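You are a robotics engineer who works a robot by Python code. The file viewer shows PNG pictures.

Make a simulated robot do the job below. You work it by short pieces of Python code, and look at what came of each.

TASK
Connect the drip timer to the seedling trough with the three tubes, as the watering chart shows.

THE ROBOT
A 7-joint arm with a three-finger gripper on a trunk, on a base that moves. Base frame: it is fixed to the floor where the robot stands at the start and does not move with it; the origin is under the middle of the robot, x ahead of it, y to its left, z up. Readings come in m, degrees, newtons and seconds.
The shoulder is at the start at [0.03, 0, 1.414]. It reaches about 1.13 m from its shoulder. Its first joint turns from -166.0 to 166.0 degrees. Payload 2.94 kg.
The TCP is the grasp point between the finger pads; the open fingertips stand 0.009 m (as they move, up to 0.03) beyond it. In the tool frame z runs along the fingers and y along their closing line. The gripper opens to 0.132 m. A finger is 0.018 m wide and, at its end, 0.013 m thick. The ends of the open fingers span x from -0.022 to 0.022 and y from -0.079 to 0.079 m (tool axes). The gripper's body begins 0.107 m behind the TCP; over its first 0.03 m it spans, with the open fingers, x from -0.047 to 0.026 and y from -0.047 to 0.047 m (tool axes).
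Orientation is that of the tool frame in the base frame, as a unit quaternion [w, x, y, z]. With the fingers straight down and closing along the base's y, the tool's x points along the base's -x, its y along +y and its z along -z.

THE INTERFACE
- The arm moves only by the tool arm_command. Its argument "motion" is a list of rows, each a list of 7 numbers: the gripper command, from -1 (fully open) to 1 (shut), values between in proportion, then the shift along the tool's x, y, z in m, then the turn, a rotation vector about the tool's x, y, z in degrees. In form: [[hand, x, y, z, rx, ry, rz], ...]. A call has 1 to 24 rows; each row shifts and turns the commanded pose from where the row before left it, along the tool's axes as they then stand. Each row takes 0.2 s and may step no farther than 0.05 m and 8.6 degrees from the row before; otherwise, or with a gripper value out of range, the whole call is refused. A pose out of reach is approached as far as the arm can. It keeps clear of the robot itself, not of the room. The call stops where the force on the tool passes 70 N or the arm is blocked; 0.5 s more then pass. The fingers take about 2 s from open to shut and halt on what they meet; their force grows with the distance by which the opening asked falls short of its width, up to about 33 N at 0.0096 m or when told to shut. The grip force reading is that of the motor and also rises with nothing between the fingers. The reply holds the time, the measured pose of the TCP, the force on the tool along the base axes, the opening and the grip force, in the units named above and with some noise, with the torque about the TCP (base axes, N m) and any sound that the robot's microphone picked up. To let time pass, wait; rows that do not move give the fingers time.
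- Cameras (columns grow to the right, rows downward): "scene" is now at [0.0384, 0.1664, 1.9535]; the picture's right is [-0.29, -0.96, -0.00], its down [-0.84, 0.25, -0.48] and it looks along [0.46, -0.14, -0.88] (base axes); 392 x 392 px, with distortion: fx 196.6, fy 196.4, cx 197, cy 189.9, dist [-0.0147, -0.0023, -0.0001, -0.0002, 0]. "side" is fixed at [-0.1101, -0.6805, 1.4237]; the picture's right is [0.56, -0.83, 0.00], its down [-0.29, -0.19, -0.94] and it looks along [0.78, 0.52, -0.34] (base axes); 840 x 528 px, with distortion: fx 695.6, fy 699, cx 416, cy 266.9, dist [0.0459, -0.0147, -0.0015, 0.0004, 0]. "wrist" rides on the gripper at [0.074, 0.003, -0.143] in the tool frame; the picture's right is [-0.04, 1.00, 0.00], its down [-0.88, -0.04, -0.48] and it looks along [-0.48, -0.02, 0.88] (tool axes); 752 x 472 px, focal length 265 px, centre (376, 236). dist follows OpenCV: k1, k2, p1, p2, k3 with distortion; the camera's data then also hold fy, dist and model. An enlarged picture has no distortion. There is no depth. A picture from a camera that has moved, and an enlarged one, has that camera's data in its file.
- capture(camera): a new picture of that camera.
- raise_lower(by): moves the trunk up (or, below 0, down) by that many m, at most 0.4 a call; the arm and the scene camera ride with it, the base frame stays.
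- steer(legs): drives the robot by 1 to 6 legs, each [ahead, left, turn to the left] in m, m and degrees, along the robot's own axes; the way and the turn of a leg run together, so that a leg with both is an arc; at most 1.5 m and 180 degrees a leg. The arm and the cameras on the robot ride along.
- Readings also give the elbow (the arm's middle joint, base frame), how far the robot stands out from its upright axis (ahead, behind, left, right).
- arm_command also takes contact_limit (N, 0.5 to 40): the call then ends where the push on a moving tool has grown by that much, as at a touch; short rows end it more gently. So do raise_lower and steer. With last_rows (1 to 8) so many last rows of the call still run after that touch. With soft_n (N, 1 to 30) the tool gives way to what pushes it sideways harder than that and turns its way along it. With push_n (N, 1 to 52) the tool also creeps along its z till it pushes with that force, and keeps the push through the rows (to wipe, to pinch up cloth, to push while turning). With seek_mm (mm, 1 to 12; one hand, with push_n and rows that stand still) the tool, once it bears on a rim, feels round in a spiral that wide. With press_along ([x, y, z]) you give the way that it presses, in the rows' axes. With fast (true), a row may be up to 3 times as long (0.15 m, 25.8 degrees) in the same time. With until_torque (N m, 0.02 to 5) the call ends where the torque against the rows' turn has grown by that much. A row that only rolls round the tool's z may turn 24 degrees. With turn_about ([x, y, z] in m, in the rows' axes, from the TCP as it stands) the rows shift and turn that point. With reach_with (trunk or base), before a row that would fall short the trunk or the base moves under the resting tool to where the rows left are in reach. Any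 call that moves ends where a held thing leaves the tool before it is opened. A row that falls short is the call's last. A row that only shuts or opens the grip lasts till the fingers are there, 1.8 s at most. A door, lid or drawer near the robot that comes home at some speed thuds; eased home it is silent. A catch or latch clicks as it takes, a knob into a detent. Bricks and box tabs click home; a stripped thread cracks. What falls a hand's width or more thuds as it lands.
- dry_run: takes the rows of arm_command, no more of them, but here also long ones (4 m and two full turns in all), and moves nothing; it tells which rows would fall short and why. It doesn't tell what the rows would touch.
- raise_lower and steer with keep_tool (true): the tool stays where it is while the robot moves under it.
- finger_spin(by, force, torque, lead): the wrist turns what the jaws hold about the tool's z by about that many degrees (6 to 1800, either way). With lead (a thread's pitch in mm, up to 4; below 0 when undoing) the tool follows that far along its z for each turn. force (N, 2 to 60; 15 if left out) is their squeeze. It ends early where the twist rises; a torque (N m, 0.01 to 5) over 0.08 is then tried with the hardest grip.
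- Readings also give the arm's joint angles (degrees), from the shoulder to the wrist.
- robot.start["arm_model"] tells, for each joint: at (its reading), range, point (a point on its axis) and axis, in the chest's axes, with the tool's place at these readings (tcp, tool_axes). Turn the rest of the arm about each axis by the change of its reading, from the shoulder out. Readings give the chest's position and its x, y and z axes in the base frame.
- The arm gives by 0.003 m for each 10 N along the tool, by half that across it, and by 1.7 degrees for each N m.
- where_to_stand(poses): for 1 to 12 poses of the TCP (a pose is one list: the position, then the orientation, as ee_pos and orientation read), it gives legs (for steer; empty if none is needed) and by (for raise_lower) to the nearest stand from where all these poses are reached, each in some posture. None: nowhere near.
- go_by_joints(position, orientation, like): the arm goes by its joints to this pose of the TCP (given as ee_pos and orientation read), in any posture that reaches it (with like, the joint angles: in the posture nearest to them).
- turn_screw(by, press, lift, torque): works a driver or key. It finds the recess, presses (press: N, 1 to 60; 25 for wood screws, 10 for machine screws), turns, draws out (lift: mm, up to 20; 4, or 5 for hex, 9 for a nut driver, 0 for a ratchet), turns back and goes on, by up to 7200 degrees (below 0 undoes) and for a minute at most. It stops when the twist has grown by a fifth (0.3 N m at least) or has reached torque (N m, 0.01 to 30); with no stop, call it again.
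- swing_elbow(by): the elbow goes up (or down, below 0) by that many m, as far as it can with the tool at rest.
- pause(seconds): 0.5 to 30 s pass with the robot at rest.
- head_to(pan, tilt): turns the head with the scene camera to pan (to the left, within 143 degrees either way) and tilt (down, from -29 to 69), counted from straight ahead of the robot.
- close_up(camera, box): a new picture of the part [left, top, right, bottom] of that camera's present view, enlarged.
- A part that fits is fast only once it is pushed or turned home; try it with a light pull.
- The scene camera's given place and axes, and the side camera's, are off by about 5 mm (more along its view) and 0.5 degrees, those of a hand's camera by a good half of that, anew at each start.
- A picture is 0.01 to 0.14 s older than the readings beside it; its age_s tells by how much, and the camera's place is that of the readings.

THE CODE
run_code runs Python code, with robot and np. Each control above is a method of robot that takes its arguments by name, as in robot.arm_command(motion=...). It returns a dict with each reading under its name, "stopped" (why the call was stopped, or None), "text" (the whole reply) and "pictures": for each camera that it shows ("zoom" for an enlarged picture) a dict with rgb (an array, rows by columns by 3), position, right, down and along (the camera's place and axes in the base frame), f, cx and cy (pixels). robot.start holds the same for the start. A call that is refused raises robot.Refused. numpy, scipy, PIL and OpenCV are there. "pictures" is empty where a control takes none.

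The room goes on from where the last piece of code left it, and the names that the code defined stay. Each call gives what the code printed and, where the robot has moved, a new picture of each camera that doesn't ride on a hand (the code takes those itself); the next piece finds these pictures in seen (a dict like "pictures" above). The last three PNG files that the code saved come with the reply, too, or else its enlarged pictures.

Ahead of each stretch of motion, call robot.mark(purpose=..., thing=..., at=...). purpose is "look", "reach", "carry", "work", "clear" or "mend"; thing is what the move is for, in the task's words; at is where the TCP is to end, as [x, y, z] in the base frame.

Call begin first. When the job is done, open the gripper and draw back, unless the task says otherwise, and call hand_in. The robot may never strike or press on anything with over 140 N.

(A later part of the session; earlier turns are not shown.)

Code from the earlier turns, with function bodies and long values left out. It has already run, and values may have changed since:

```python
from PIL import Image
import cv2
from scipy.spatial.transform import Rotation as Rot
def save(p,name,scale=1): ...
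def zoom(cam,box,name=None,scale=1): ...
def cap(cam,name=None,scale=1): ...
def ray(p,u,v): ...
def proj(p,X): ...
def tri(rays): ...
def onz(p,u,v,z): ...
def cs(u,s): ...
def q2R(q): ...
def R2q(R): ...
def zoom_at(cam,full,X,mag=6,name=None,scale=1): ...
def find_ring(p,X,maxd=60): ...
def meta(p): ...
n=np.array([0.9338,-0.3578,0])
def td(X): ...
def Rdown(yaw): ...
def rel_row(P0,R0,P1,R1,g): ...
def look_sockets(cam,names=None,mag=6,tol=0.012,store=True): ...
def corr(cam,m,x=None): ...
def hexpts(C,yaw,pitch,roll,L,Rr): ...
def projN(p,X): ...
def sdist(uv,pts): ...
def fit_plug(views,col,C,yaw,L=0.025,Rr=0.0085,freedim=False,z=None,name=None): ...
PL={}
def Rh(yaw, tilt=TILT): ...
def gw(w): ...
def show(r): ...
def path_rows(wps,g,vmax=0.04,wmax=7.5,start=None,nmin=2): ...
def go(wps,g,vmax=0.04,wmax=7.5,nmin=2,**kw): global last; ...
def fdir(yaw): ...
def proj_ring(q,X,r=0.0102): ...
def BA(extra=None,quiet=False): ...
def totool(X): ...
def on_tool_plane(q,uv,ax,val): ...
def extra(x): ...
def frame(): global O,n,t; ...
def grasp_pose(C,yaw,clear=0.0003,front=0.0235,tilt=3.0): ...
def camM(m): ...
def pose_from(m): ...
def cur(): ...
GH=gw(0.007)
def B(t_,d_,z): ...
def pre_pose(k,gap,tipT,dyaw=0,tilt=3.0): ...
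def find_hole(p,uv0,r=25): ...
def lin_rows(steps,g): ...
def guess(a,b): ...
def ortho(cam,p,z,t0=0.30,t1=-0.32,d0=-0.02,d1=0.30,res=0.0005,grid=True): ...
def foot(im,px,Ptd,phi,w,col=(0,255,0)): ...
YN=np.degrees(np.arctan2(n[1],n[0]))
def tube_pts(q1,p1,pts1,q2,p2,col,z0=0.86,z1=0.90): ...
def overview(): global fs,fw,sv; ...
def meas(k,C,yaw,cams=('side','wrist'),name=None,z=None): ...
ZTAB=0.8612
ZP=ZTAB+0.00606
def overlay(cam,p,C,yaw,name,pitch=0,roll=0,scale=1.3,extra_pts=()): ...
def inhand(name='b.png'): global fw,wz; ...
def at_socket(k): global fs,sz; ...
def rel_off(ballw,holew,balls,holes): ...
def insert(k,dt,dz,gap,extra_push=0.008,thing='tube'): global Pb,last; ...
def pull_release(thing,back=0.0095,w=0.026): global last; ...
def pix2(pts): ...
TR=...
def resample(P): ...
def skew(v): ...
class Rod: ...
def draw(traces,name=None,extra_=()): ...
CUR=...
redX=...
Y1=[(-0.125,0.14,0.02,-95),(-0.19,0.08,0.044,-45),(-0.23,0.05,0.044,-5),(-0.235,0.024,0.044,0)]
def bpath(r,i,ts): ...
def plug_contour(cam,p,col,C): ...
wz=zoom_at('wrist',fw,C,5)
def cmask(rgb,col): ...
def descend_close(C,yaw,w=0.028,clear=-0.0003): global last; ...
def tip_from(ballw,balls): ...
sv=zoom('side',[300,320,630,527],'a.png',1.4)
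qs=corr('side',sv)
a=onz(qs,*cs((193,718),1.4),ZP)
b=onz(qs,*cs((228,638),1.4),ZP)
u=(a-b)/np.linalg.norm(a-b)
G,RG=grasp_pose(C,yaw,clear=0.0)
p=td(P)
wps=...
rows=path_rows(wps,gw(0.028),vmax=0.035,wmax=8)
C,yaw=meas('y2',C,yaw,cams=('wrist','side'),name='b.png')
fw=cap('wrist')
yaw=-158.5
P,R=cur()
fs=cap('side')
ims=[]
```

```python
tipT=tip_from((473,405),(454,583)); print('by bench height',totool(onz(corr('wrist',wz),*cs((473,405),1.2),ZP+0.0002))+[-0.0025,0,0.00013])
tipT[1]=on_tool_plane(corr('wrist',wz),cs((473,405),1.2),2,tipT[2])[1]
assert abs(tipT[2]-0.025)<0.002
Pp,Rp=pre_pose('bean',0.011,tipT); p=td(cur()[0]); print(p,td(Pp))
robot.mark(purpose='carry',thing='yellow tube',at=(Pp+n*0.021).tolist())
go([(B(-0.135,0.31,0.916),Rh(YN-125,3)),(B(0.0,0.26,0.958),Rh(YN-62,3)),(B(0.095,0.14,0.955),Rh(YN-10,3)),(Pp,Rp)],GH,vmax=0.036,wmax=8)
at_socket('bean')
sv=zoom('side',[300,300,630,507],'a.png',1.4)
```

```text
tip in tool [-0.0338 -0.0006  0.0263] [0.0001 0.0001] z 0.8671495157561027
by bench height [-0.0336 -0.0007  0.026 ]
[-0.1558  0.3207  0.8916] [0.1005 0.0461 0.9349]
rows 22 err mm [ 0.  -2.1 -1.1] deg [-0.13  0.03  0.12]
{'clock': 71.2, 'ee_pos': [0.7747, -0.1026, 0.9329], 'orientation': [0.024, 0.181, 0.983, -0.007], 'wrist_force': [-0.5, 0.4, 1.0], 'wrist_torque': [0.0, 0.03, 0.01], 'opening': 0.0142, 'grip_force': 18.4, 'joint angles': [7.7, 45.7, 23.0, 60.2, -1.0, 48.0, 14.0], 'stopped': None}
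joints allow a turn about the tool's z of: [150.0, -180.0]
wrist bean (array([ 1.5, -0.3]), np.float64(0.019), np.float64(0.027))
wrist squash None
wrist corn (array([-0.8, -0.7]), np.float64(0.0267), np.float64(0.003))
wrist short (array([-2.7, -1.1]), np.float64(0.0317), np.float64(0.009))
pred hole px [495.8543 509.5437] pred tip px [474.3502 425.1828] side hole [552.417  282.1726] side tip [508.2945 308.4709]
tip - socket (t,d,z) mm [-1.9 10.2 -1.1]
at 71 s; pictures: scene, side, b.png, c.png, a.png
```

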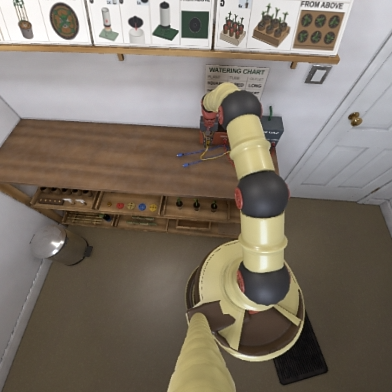

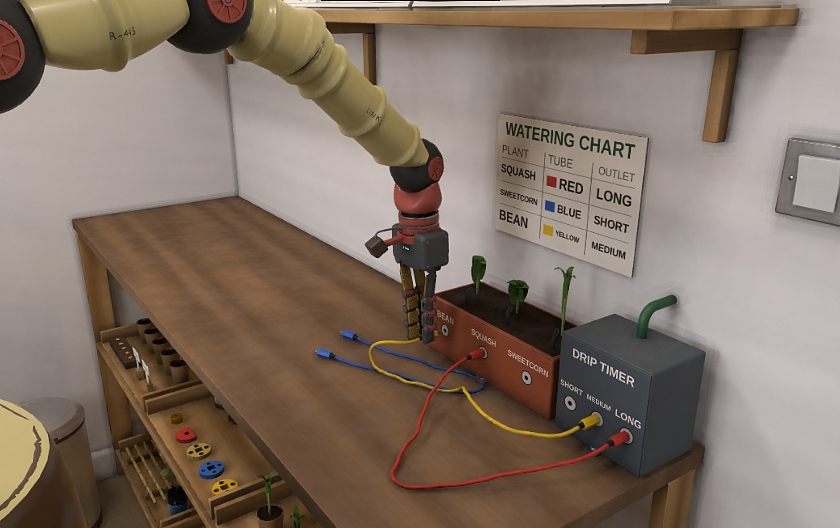

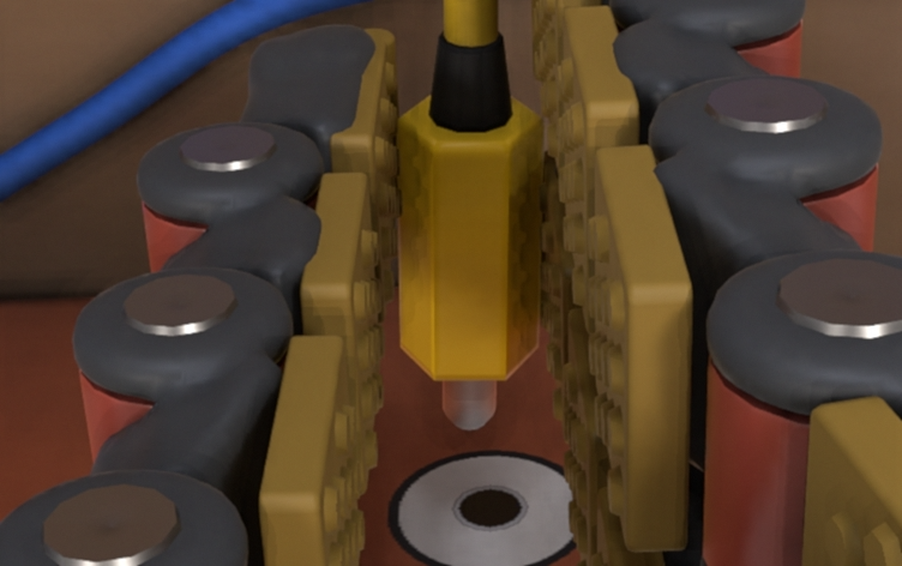

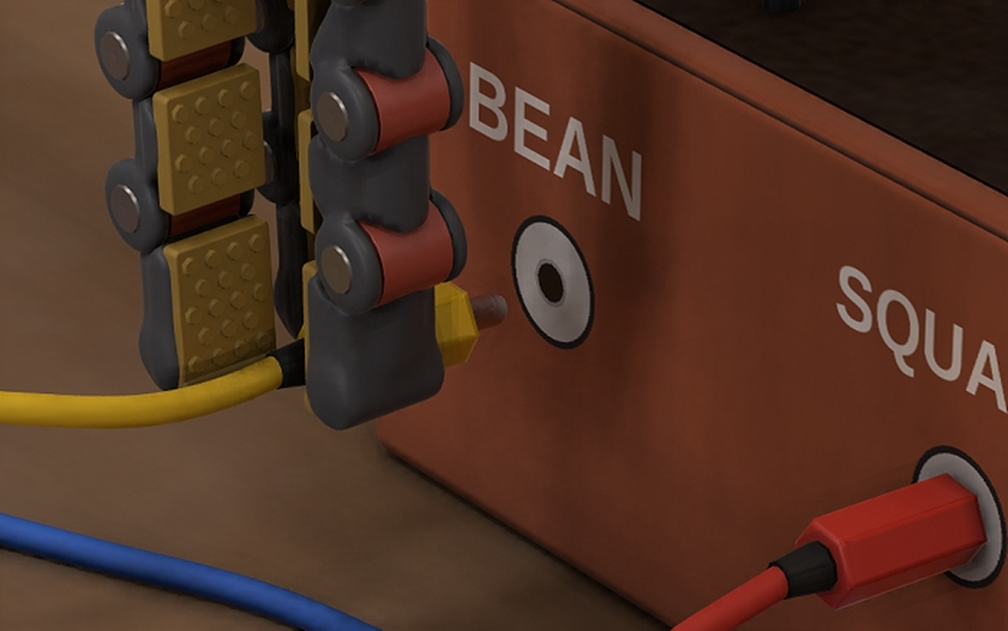

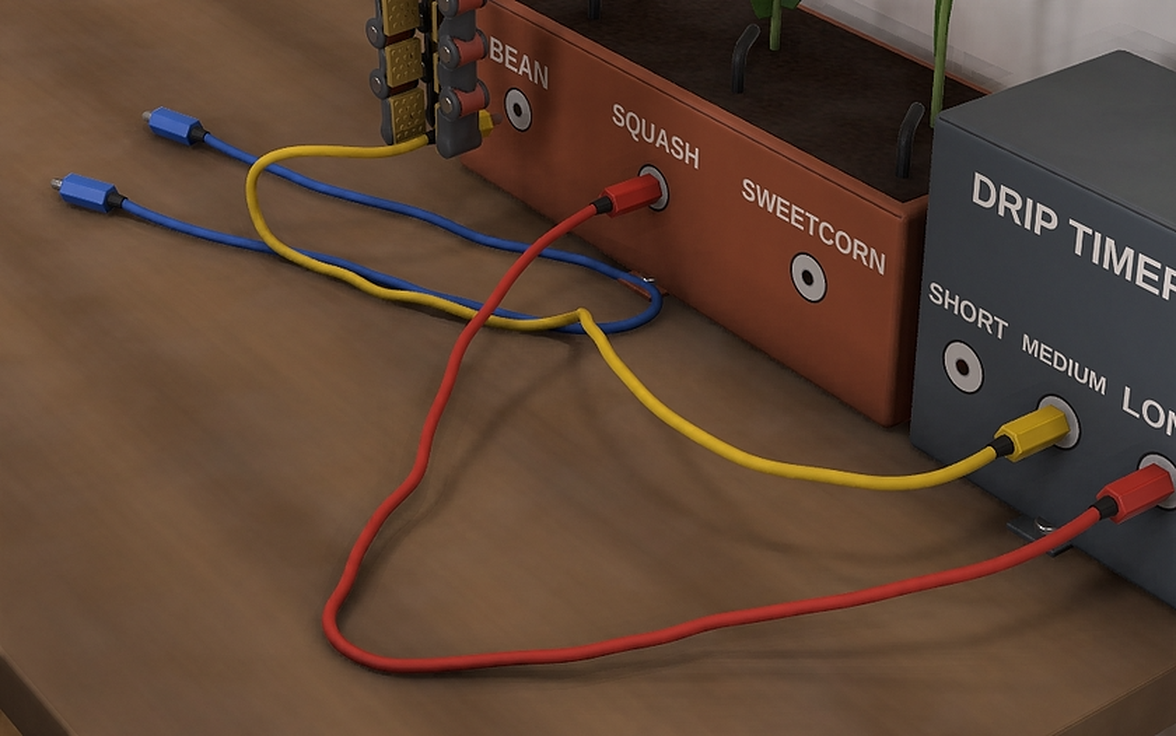

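```python
off=rel_off((469.5,403),(490,508),(492,309),(550,282))
assert np.abs(off[[0,2]]).max()<0.004 and 0.007<off[1]<0.014
insert('bean',0.0022,float(-(off[2]-0.0011)/2),float(off[1]),extra_push=0.0085,thing='yellow tube')
```

```text
hole [0.0993 0.0006 0.9107] [0.0001 0.0001] ball [0. 0.] tip - hole mm [-1.7 10.3 -0.5] tip in tool [-0.0332 -0.001   0.0254]
{'clock': 73.0, 'ee_pos': [0.7946, -0.109, 0.9331], 'orientation': [0.013, 0.183, 0.983, -0.007], 'wrist_force': [-16.1, 2.2, 3.6], 'wrist_torque': [0.08, 0.42, -0.07], 'opening': 0.0142, 'grip_force': 18.3, 'joint angles': [7.9, 51.2, 19.8, 54.2, -1.0, 53.1, 13.8], 'stopped': None}
joints allow a turn about the tool's z of: [150.0, -180.0]
heard: snap
moved t,d,z mm [  3.9 -19.6   0.1] force n -15.8
at 73 s; pictures: scene, side, b.png
```

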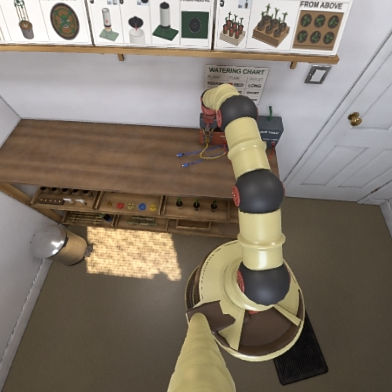

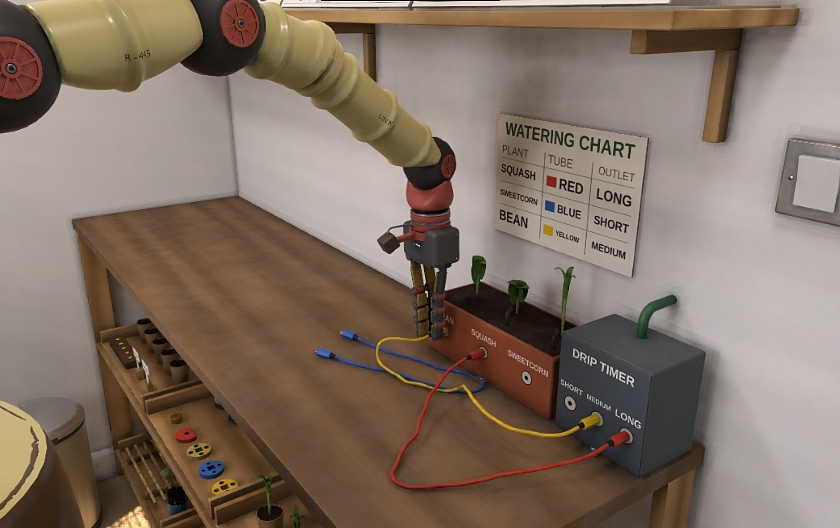

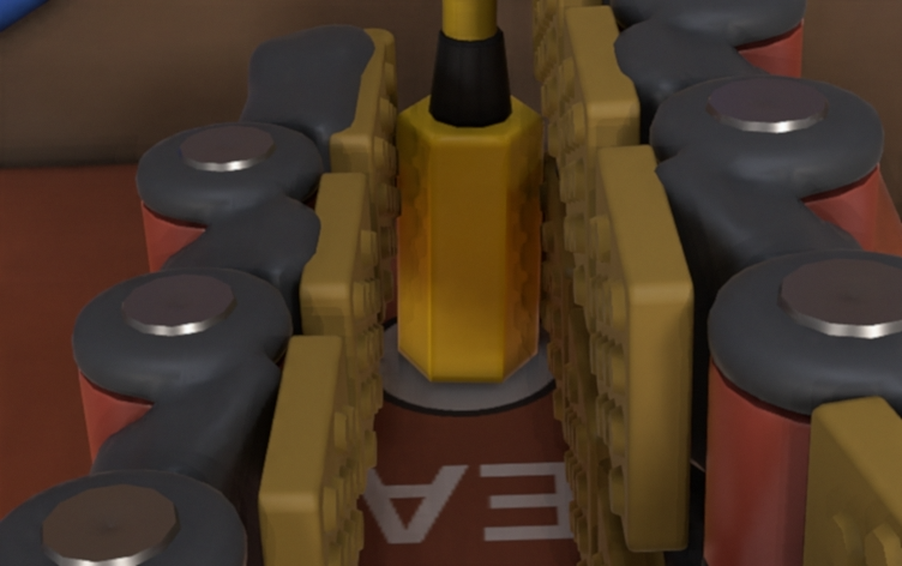

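```python
pull_release('yellow tube',back=0.0115)
fs=cap('side'); sv=zoom('side',[300,300,560,463],'a.png',1.5)
fw=cap('wrist');save(fw,'b.png',1.5)
im,px=ortho('side',sv,ZTAB+0.004,d1=0.34); Image.fromarray(im).save('c.png')
for k in('b1','b2'):
    C,yaw=PL[k]; C=C.copy(); C[2]=ZP
    if k=='b2': C=B(0.218,0.17,ZP)
    meas(k,C,yaw,cams=('side','scene'))
```

```text
pull: moved mm [-0.5 -0.2  0.9] force n 8.2 [6.9, -4.8, -2.4] head pan, tilt: [-16.7, 61.1]
{'clock': 76.5, 'ee_pos': [0.7923, -0.1087, 0.9347], 'orientation': [0.027, 0.183, 0.983, -0.007], 'wrist_force': [-0.1, -0.2, -0.4], 'wrist_torque': [-0.03, -0.02, -0.02], 'opening': 0.0258, 'grip_force': 0.0, 'joint angles': [7.8, 48.5, 21.3, 56.8, -1.3, 49.8, 14.0], 'stopped': None}
mean force: [0.13, -0.24, -0.05]
joints allow a turn about the tool's z of: [150.0, -180.0]
b1 [0.78   0.0607 0.8682] [0.2547 0.1006 0.8682] yaw 86.1 rel 107.2 res 0.13
b2 [0.699  0.0491 0.8682] [0.2147 0.172  0.8682] yaw 95.0 rel 116.1 res 0.15
at 76 s; pictures: scene, side, a.png, b.png, c.png
```

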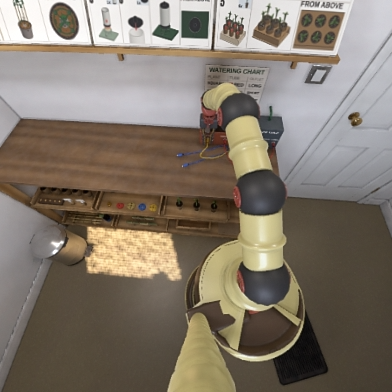

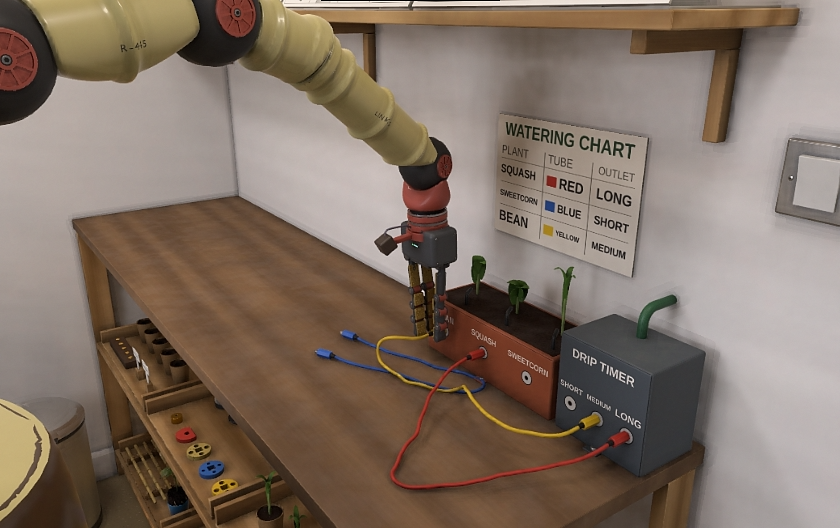

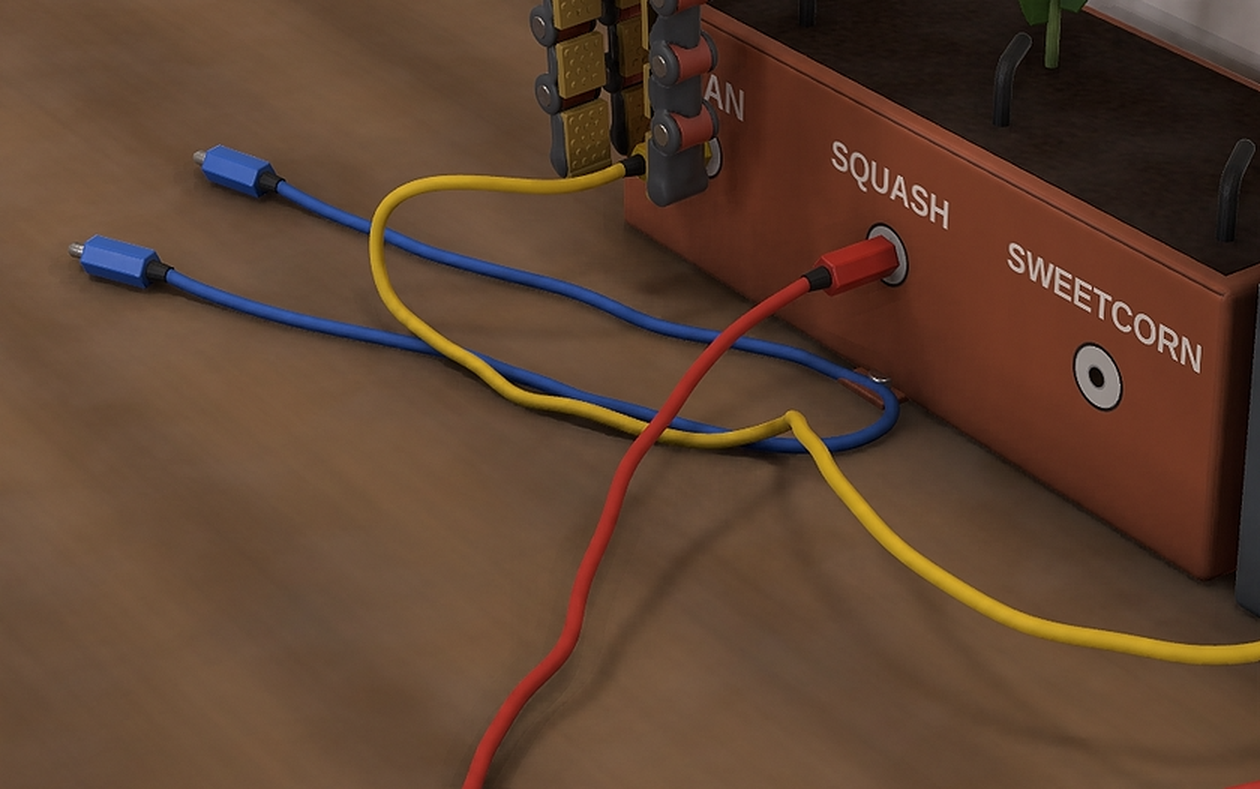

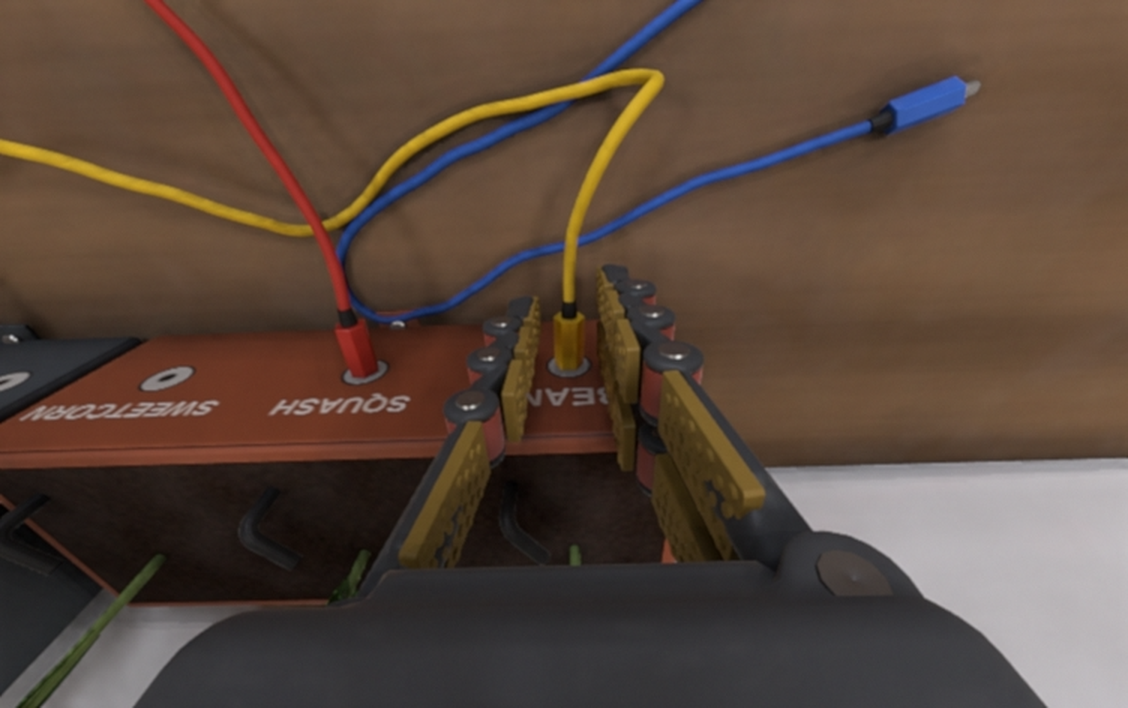

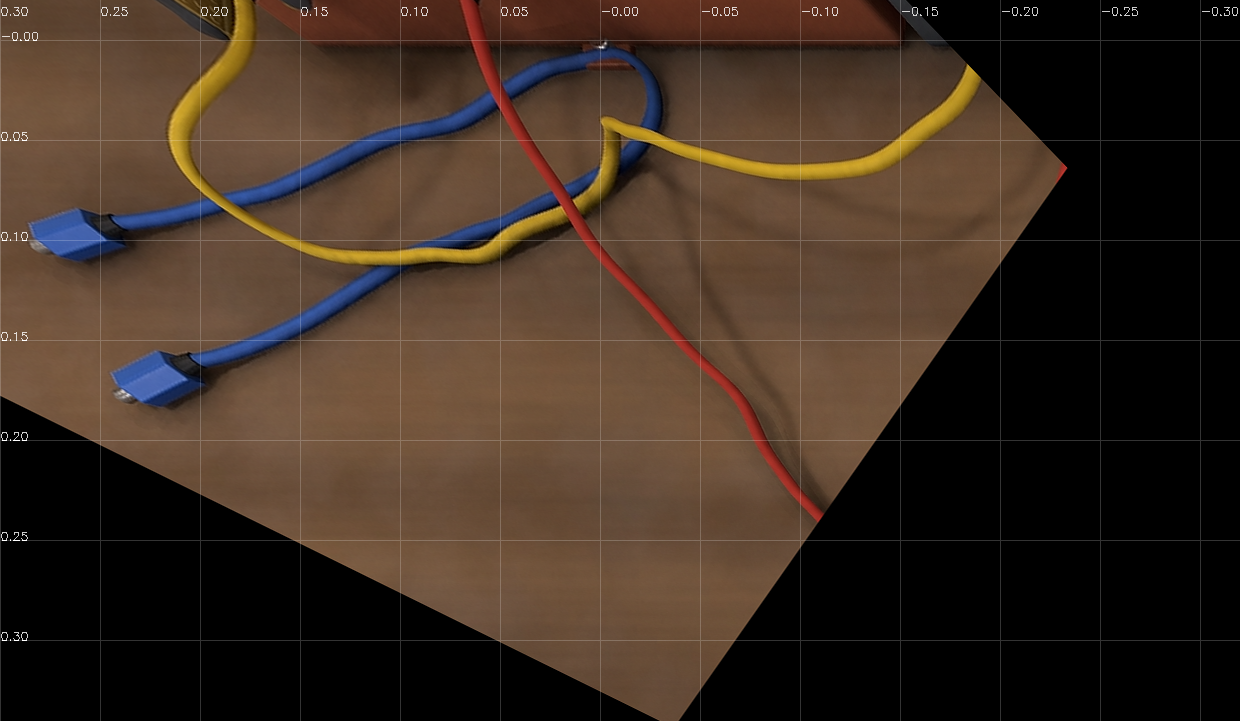

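```python
qs=corr('side',sv); qw=corr('wrist',fw)
Ypts=[]
for a,b in (((570,270),(540,185)),((590,185),(440,182)),((658,77),(378,255)),((560,95),(440,345)),((480,112),(520,397)),((400,158),(650,432)),((345,218),(745,435)),((295,230),(793,417)),((150,187),(880,535)),((10,148),(1020,620))):
    X,e=tri([ray(qw,*cs(a,1.5)),ray(qs,*cs(b,1.5))]); Ypts.append(td(X)); print(td(X)-[0,0,ZTAB],np.round(e[0],4))
yelX=np.array([[-0.1,-0.033]]+[[-p[0],-p[1]] for p in Ypts]+[[0.2,-0.075],[0.235,-0.033]])
CUR['b']=[(46,249),(130,223),(200,208),(270,190),(340,157),(395,135),(455,122),(510,88),(560,65),(615,55),(648,80),(652,120),(620,165),(560,197),(500,222),(410,263),(335,318),(263,350),(200,365),(121,400)]
def energy(r):
    A=r.R[:-1]@r.K0; e=Rot.from_matrix(np.transpose(A,(0,2,1))@r.R[1:]).as_rotvec(); return (e*e).sum()
def trial(first,p1,ts2,par=(9e-4,0.5,0.12),p2=None):
    r=Rod(pix2(TR['b']),pix2(CUR['b']),EI=par[0],mu=par[1],wp=par[2]); tr=[]; r.carry(first,p1,tr); a=draw([(tr,(0,0,200))],extra_=[redX,yelX])
    U=np.array([X[15] for X in tr]); cv2.polylines(a,[np.round(np.c_[(U[:,0]+0.42)*1000,(0.04-U[:,1])*1000]).astype(np.int32)],False,(0,160,0),1)
    tip,ph,R=r.endpose(1-first); print('free',tip.round(3),round(ph),'roll z',R[:,2].round(2),'U max t',(-U[:,0]).max().round(3),'E',round(energy(r),2))
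    c=np.array([-tip[0]-0.034*np.sin(np.radians(ph)),-tip[1]+0.034*np.cos(np.radians(ph))])
    p2=p2 or [(c[0],c[1]+0.005,0.03,ph*0.95),(c[0]*0.65+ts2*0.35,max(c[1],0.16)+0.02,0.11,ph*0.5),(c[0]*0.2+ts2*0.8,0.15,0.11,ph*0.1),(ts2,0.06,0.052,0),(ts2,0.024,0.044,0)]
    tr=[]; r.carry(1-first,p2,tr); b=draw([(tr,(0,0,200))],extra_=[redX,yelX]); print('  final zmax',tr[-1][:,2].max().round(3),'E',round(energy(r),2))
    return np.hstack([a,b])
def tail(ts): return [(ts+0.06,0.17,0.12,0),(ts,0.06,0.052,0),(ts,0.024,0.044,0)]
o=[trial(0,[(0.26,0.105,0.02,107),(0.36,0.15,0.08,100),(0.36,0.21,0.18,60),(0.1,0.22,0.2,15)]+tail(-0.187),-0.1),
   trial(1,[(0.225,0.178,0.02,116),(0.34,0.25,0.08,105),(0.33,0.28,0.16,60),(0.1,0.27,0.16,15)]+tail(-0.1),-0.187),
   trial(1,[(0.225,0.178,0.02,116),(0.34,0.25,0.08,105),(0.33,0.28,0.16,60),(0.1,0.27,0.16,15)]+tail(-0.187),-0.1),
   trial(0,[(0.26,0.105,0.02,107),(0.30,0.16,0.16,95),(0.26,0.2,0.28,55),(0.05,0.22,0.24,15)]+tail(-0.187),-0.1)]
Image.fromarray(np.vstack(o[:2])).save('a.png');Image.fromarray(np.vstack(o[2:])).save('b.png')
```

```text
[0.1056 0.0569 0.0517] 0.008
[0.115  0.0903 0.0567] 0.0089
[0.1377 0.1138 0.0251] 0.0014
[0.1005 0.1111 0.0056] 0.0001
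[0.0634 0.1053 0.0006] 0.0014
[0.0207 0.086  0.0001] 0.0039
[-0.0087  0.0648  0.0072] 0.0002
[-0.0274  0.062   0.021 ] 0.0011
[-0.0911  0.0815  0.0161] 0.0027
[-0.1518  0.0919  0.017 ] 0.0125
free [-0.263 -0.352 -0.001] 114 roll z [-0.16  0.34 -0.93] U max t 0.249 E 1.37
  final zmax 0.047 E 1.68
free [-0.271 -0.088 -0.001] 70 roll z [0.   0.01 1.  ] U max t 0.11 E 0.6
  final zmax 0.044 E 0.19
free [-0.29  -0.069 -0.001] 66 roll z [ 0.1   0.24 -0.96] U max t 0.11 E 1.15
  final zmax 0.043 E 0.7
free [-0.283 -0.259 -0.001] 106 roll z [-0.    0.01  1.  ] U max t 0.155 E 0.75
  final zmax 0.044 E 0.18
at 76 s; pictures: a.png, b.png
```

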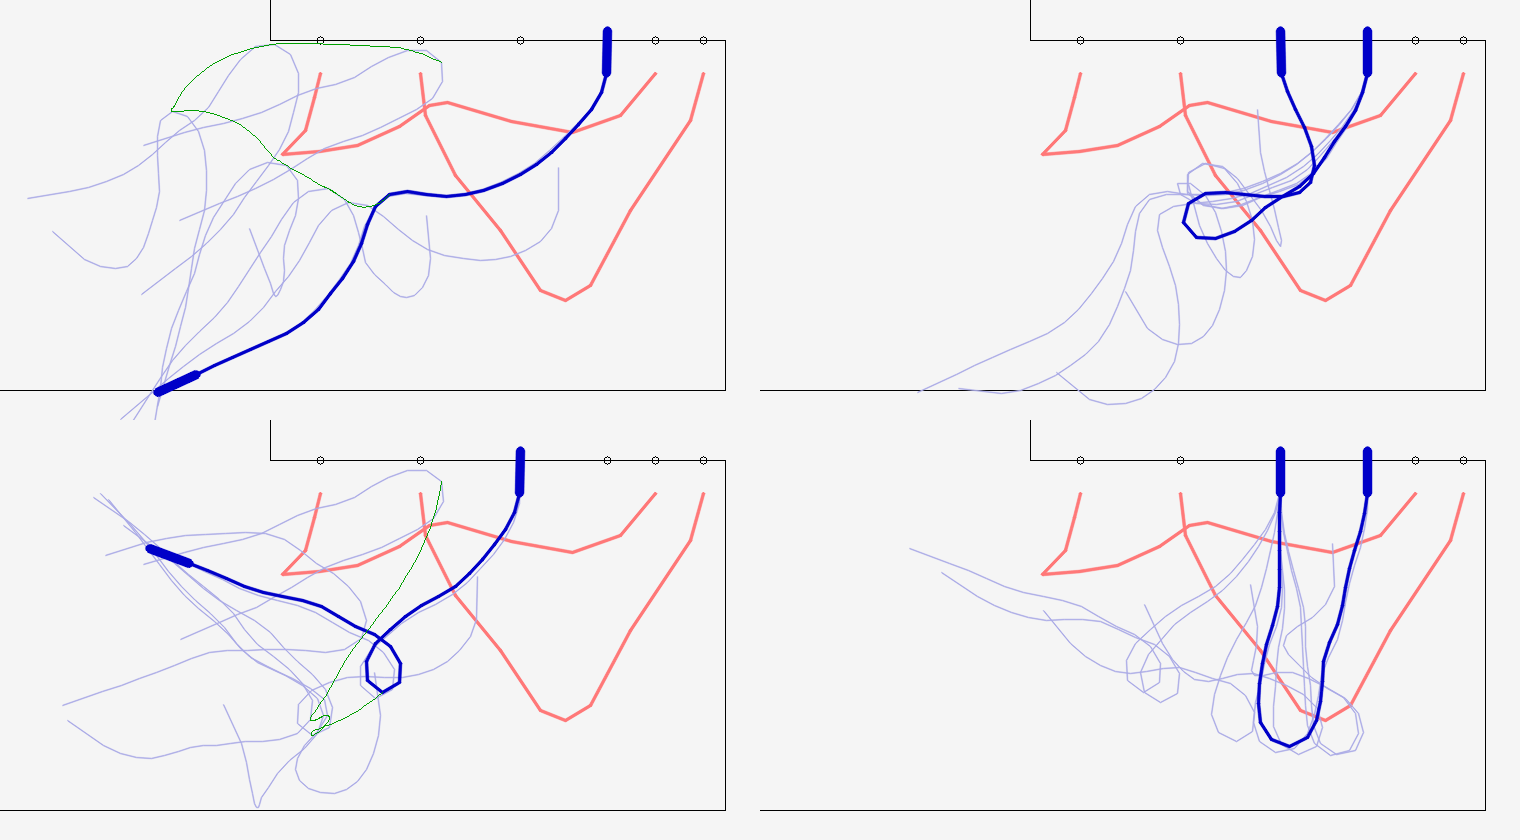

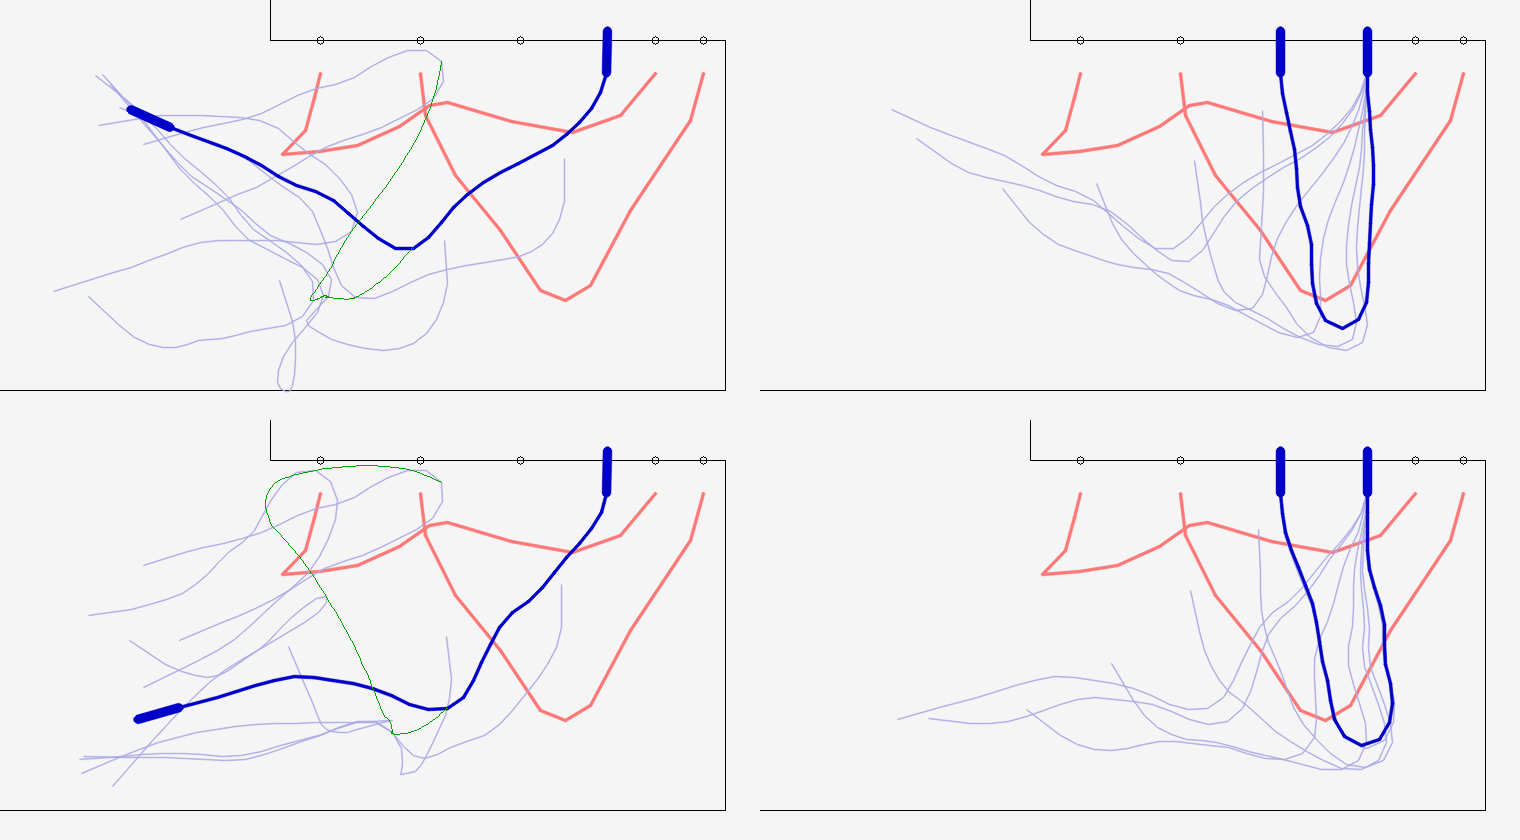

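```python
C,yaw=PL['b2']; C=C.copy(); C[2]=ZP
G,RG=grasp_pose(C,yaw,clear=0.0); print(td(G))
P,R=cur();p=td(P)
wps=[(B(p[0],p[1]+0.005,p[2]+0.026),Rh(YN,3)),(B(0.125,0.055,0.972),Rh(YN+25,3)),(B(0.195,0.145,0.955),Rh(yaw-18,3)),(G+[0,0,0.024],RG)]
rows=path_rows(wps,gw(0.028),vmax=0.035,wmax=8); print(len(rows), robot.dry_run(motion=rows[:24])['text'])
robot.mark(purpose='reach',thing='blue tube',at=G.tolist())
go(wps,gw(0.028),vmax=0.035,wmax=8)
fw=cap('wrist');save(fw,'c.png',1.3)
C,yaw=meas('b2',C,yaw,cams=('wrist',),z=ZP+0.0003,name='b.png'); print(td(grasp_pose(C,yaw)[0]),td(cur()[0]))
```

```text
[0.2041 0.1668 0.8913]
21 every row is in reach
rows 21 err mm [-1.7  1.2 -1.1] deg [0.04 0.28 0.2 ]
{'clock': 81.9, 'ee_pos': [0.6984, 0.038, 0.9131], 'orientation': [-0.016, 0.738, -0.675, -0.022], 'wrist_force': [-0.2, -0.3, 0.2], 'wrist_torque': [-0.01, 0.01, -0.02], 'opening': 0.0285, 'grip_force': 0.0, 'joint angles': [-1.9, 36.9, 29.8, 71.1, 4.6, 42.4, -96.7], 'stopped': None}
joints allow a turn about the tool's z of: [260.0, -70.0]
b2 [0.7008 0.0509 0.8676] [0.217  0.171  0.8676] yaw 95.7 rel 116.8 res 0.13
[0.2065 0.1657 0.8916] [0.2046 0.1688 0.9142]
at 82 s; pictures: scene, side, c.png, b.png
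```

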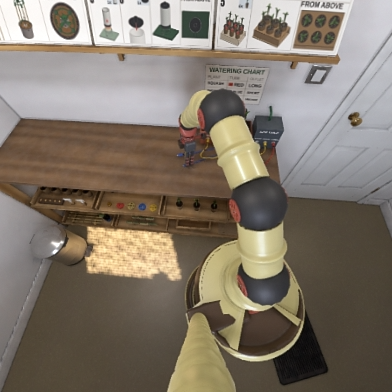

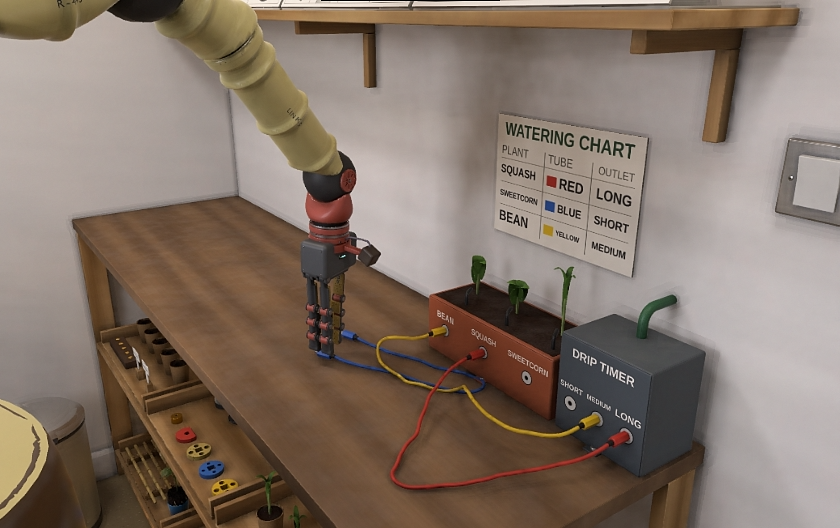

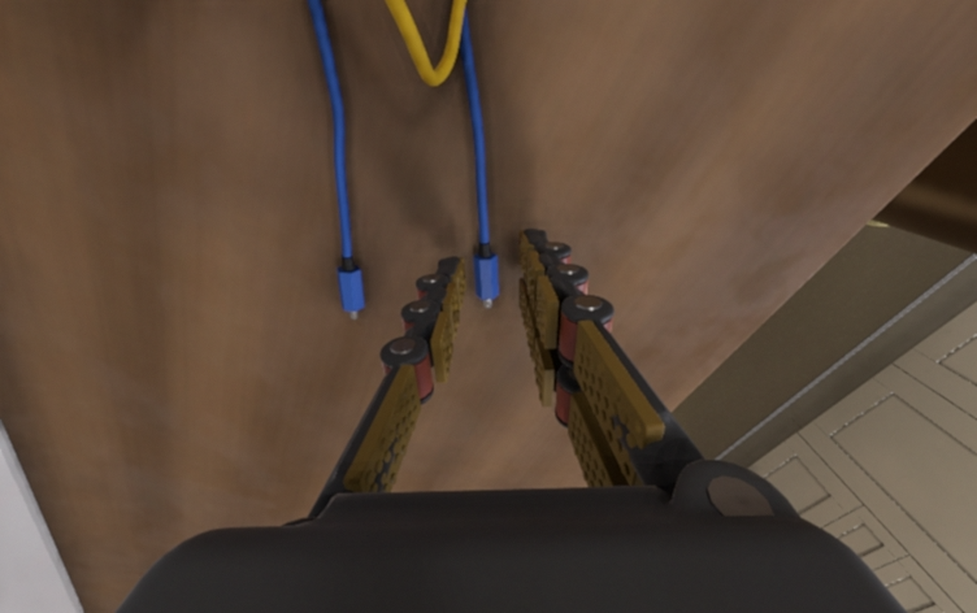

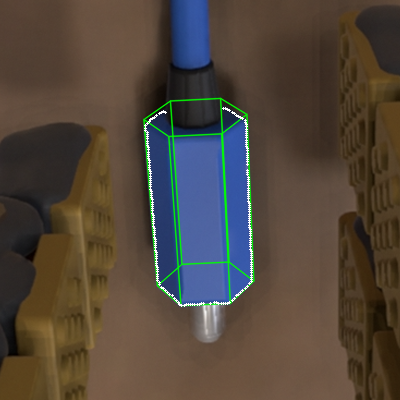

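```python
descend_close(C,yaw)
P,R=cur(); fs=cap('side'); sz=zoom_at('side',fs,P+R@[-0.02,0,0.024],9,'c.png',1.2)
```

```text
rows 3 err mm [0.2 1.2 0.8] deg [ 0.25 -0.22 -0.04]
{'clock': 82.9, 'ee_pos': [0.7008, 0.039, 0.8902], 'orientation': [-0.021, 0.741, -0.671, -0.02], 'wrist_force': [0.1, -0.2, -0.5], 'wrist_torque': [-0.01, 0.02, -0.02], 'opening': 0.0285, 'grip_force': 0.1, 'joint angles': [-2.0, 38.8, 30.4, 70.2, 5.1, 40.4, -97.7], 'stopped': None}
joints allow a turn about the tool's z of: [270.0, -70.0]
plug centre in tool [-0.0092  0.0004  0.0251]
{'clock': 83.8, 'ee_pos': [0.7006, 0.0393, 0.8905], 'orientation': [-0.02, 0.741, -0.671, -0.019], 'wrist_force': [0.0, 0.0, -0.4], 'wrist_torque': [0.02, 0.01, -0.02], 'opening': 0.0138, 'grip_force': 19.1, 'joint angles': [-2.0, 38.8, 30.4, 70.1, 5.1, 40.5, -97.6], 'stopped': None}
mean force: [-0.16, -0.04, -0.3]
joints allow a turn about the tool's z of: [270.0, -70.0]
[0.2079 0.1662 0.892 ]
ref tip px [476.3141 423.9509]
at 84 s; pictures: scene, side, b.png, c.png
```

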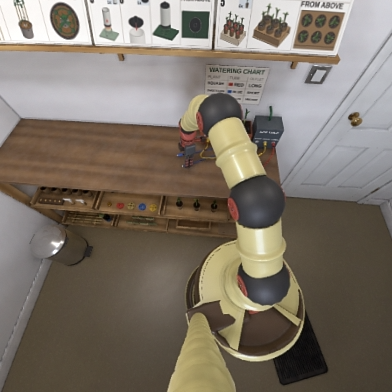

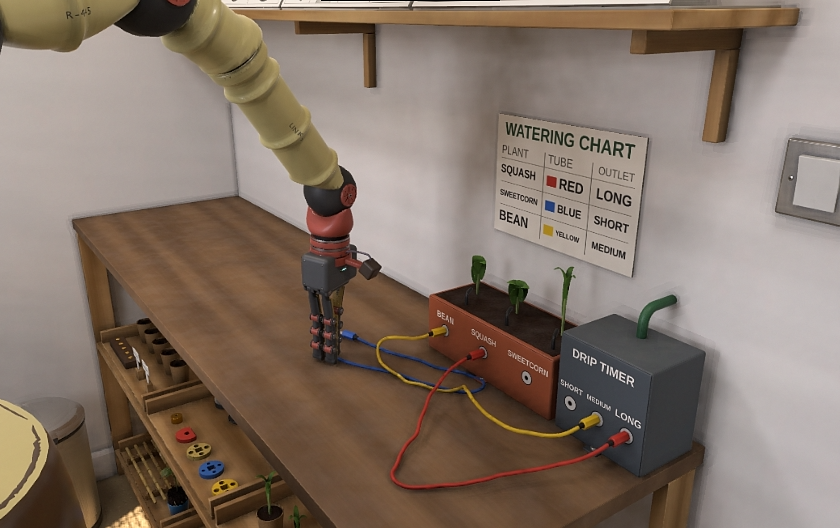

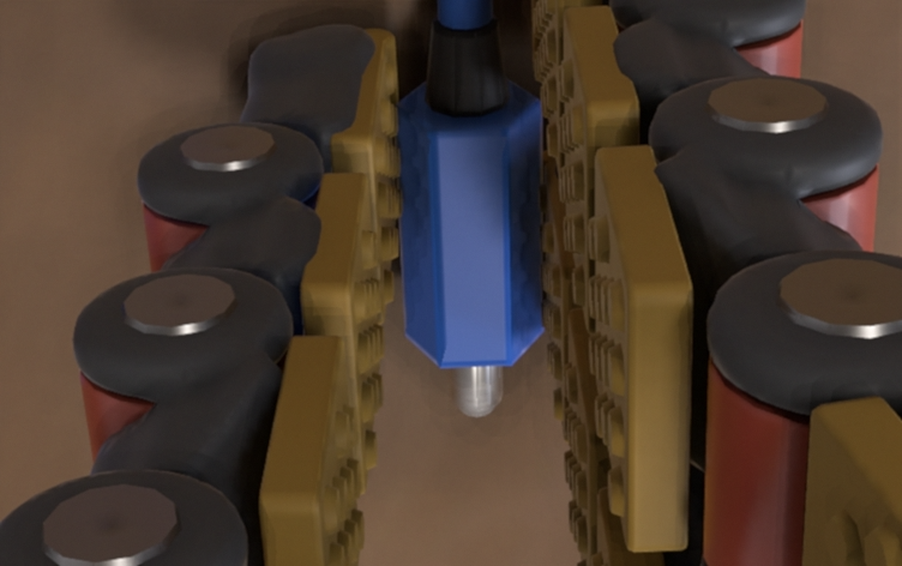

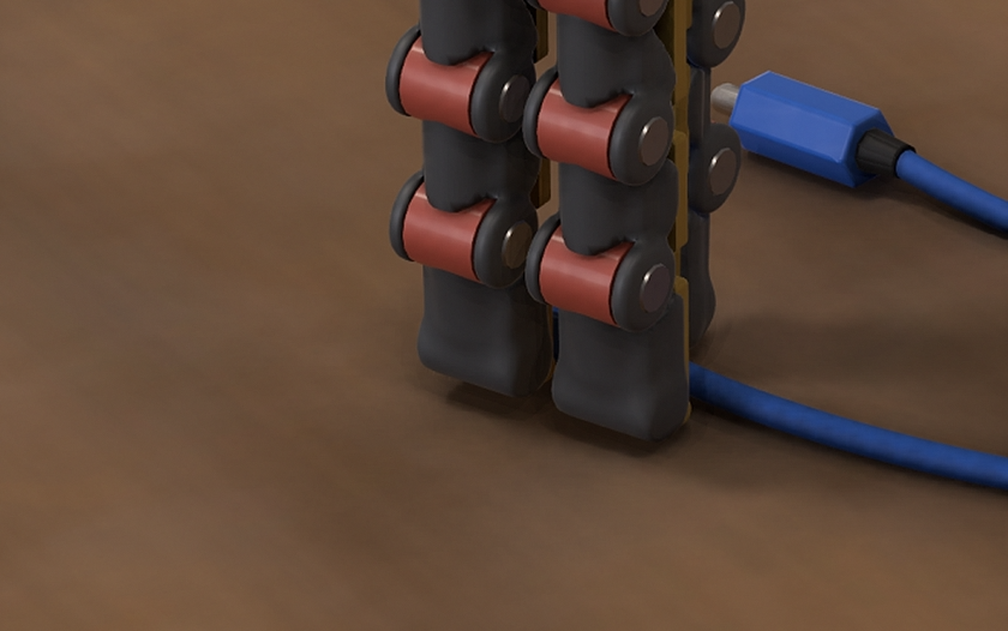

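```python
tipT=totool(onz(corr('wrist',wz),*cs((478.5,391),1.2),ZP+0.0002))+np.array([-0.0025,0,0.00013]); print(tipT)
Pp,Rp=pre_pose('short',0.011,tipT,tilt=4.0)
robot.mark(purpose='carry',thing='blue tube',at=(Pp+n*0.021).tolist())
go([(B(0.23,0.174,0.908),Rh(YN+115,3)),(B(0.32,0.21,0.935),Rh(YN+107,3)),(B(0.375,0.235,0.985),Rh(YN+92,3))],GH,vmax=0.025)
fs=cap('side'); sv=zoom('side',[220,270,560,484],'a.png',1.5)
cv2_=zoom('scene',[140,115,250,200],'b.png',2.6)
```

```text
[-0.0322 -0.0001  0.0264]
rows 10 err mm [-0.3 -1.6 -0.5] deg [-0.11  0.19  0.06]
{'clock': 86.2, 'ee_pos': [0.6974, 0.2203, 0.9834], 'orientation': [0.019, -0.58, 0.815, 0.014], 'wrist_force': [0.6, 0.3, -0.7], 'wrist_torque': [0.01, -0.02, 0.04], 'opening': 0.0138, 'grip_force': 19.4, 'joint angles': [-17.2, 35.2, 25.8, 69.1, 3.2, 48.1, -55.8], 'stopped': None}
joints allow a turn about the tool's z of: [220.0, -110.0]
at 86 s; pictures: scene, side, a.png, b.png
```

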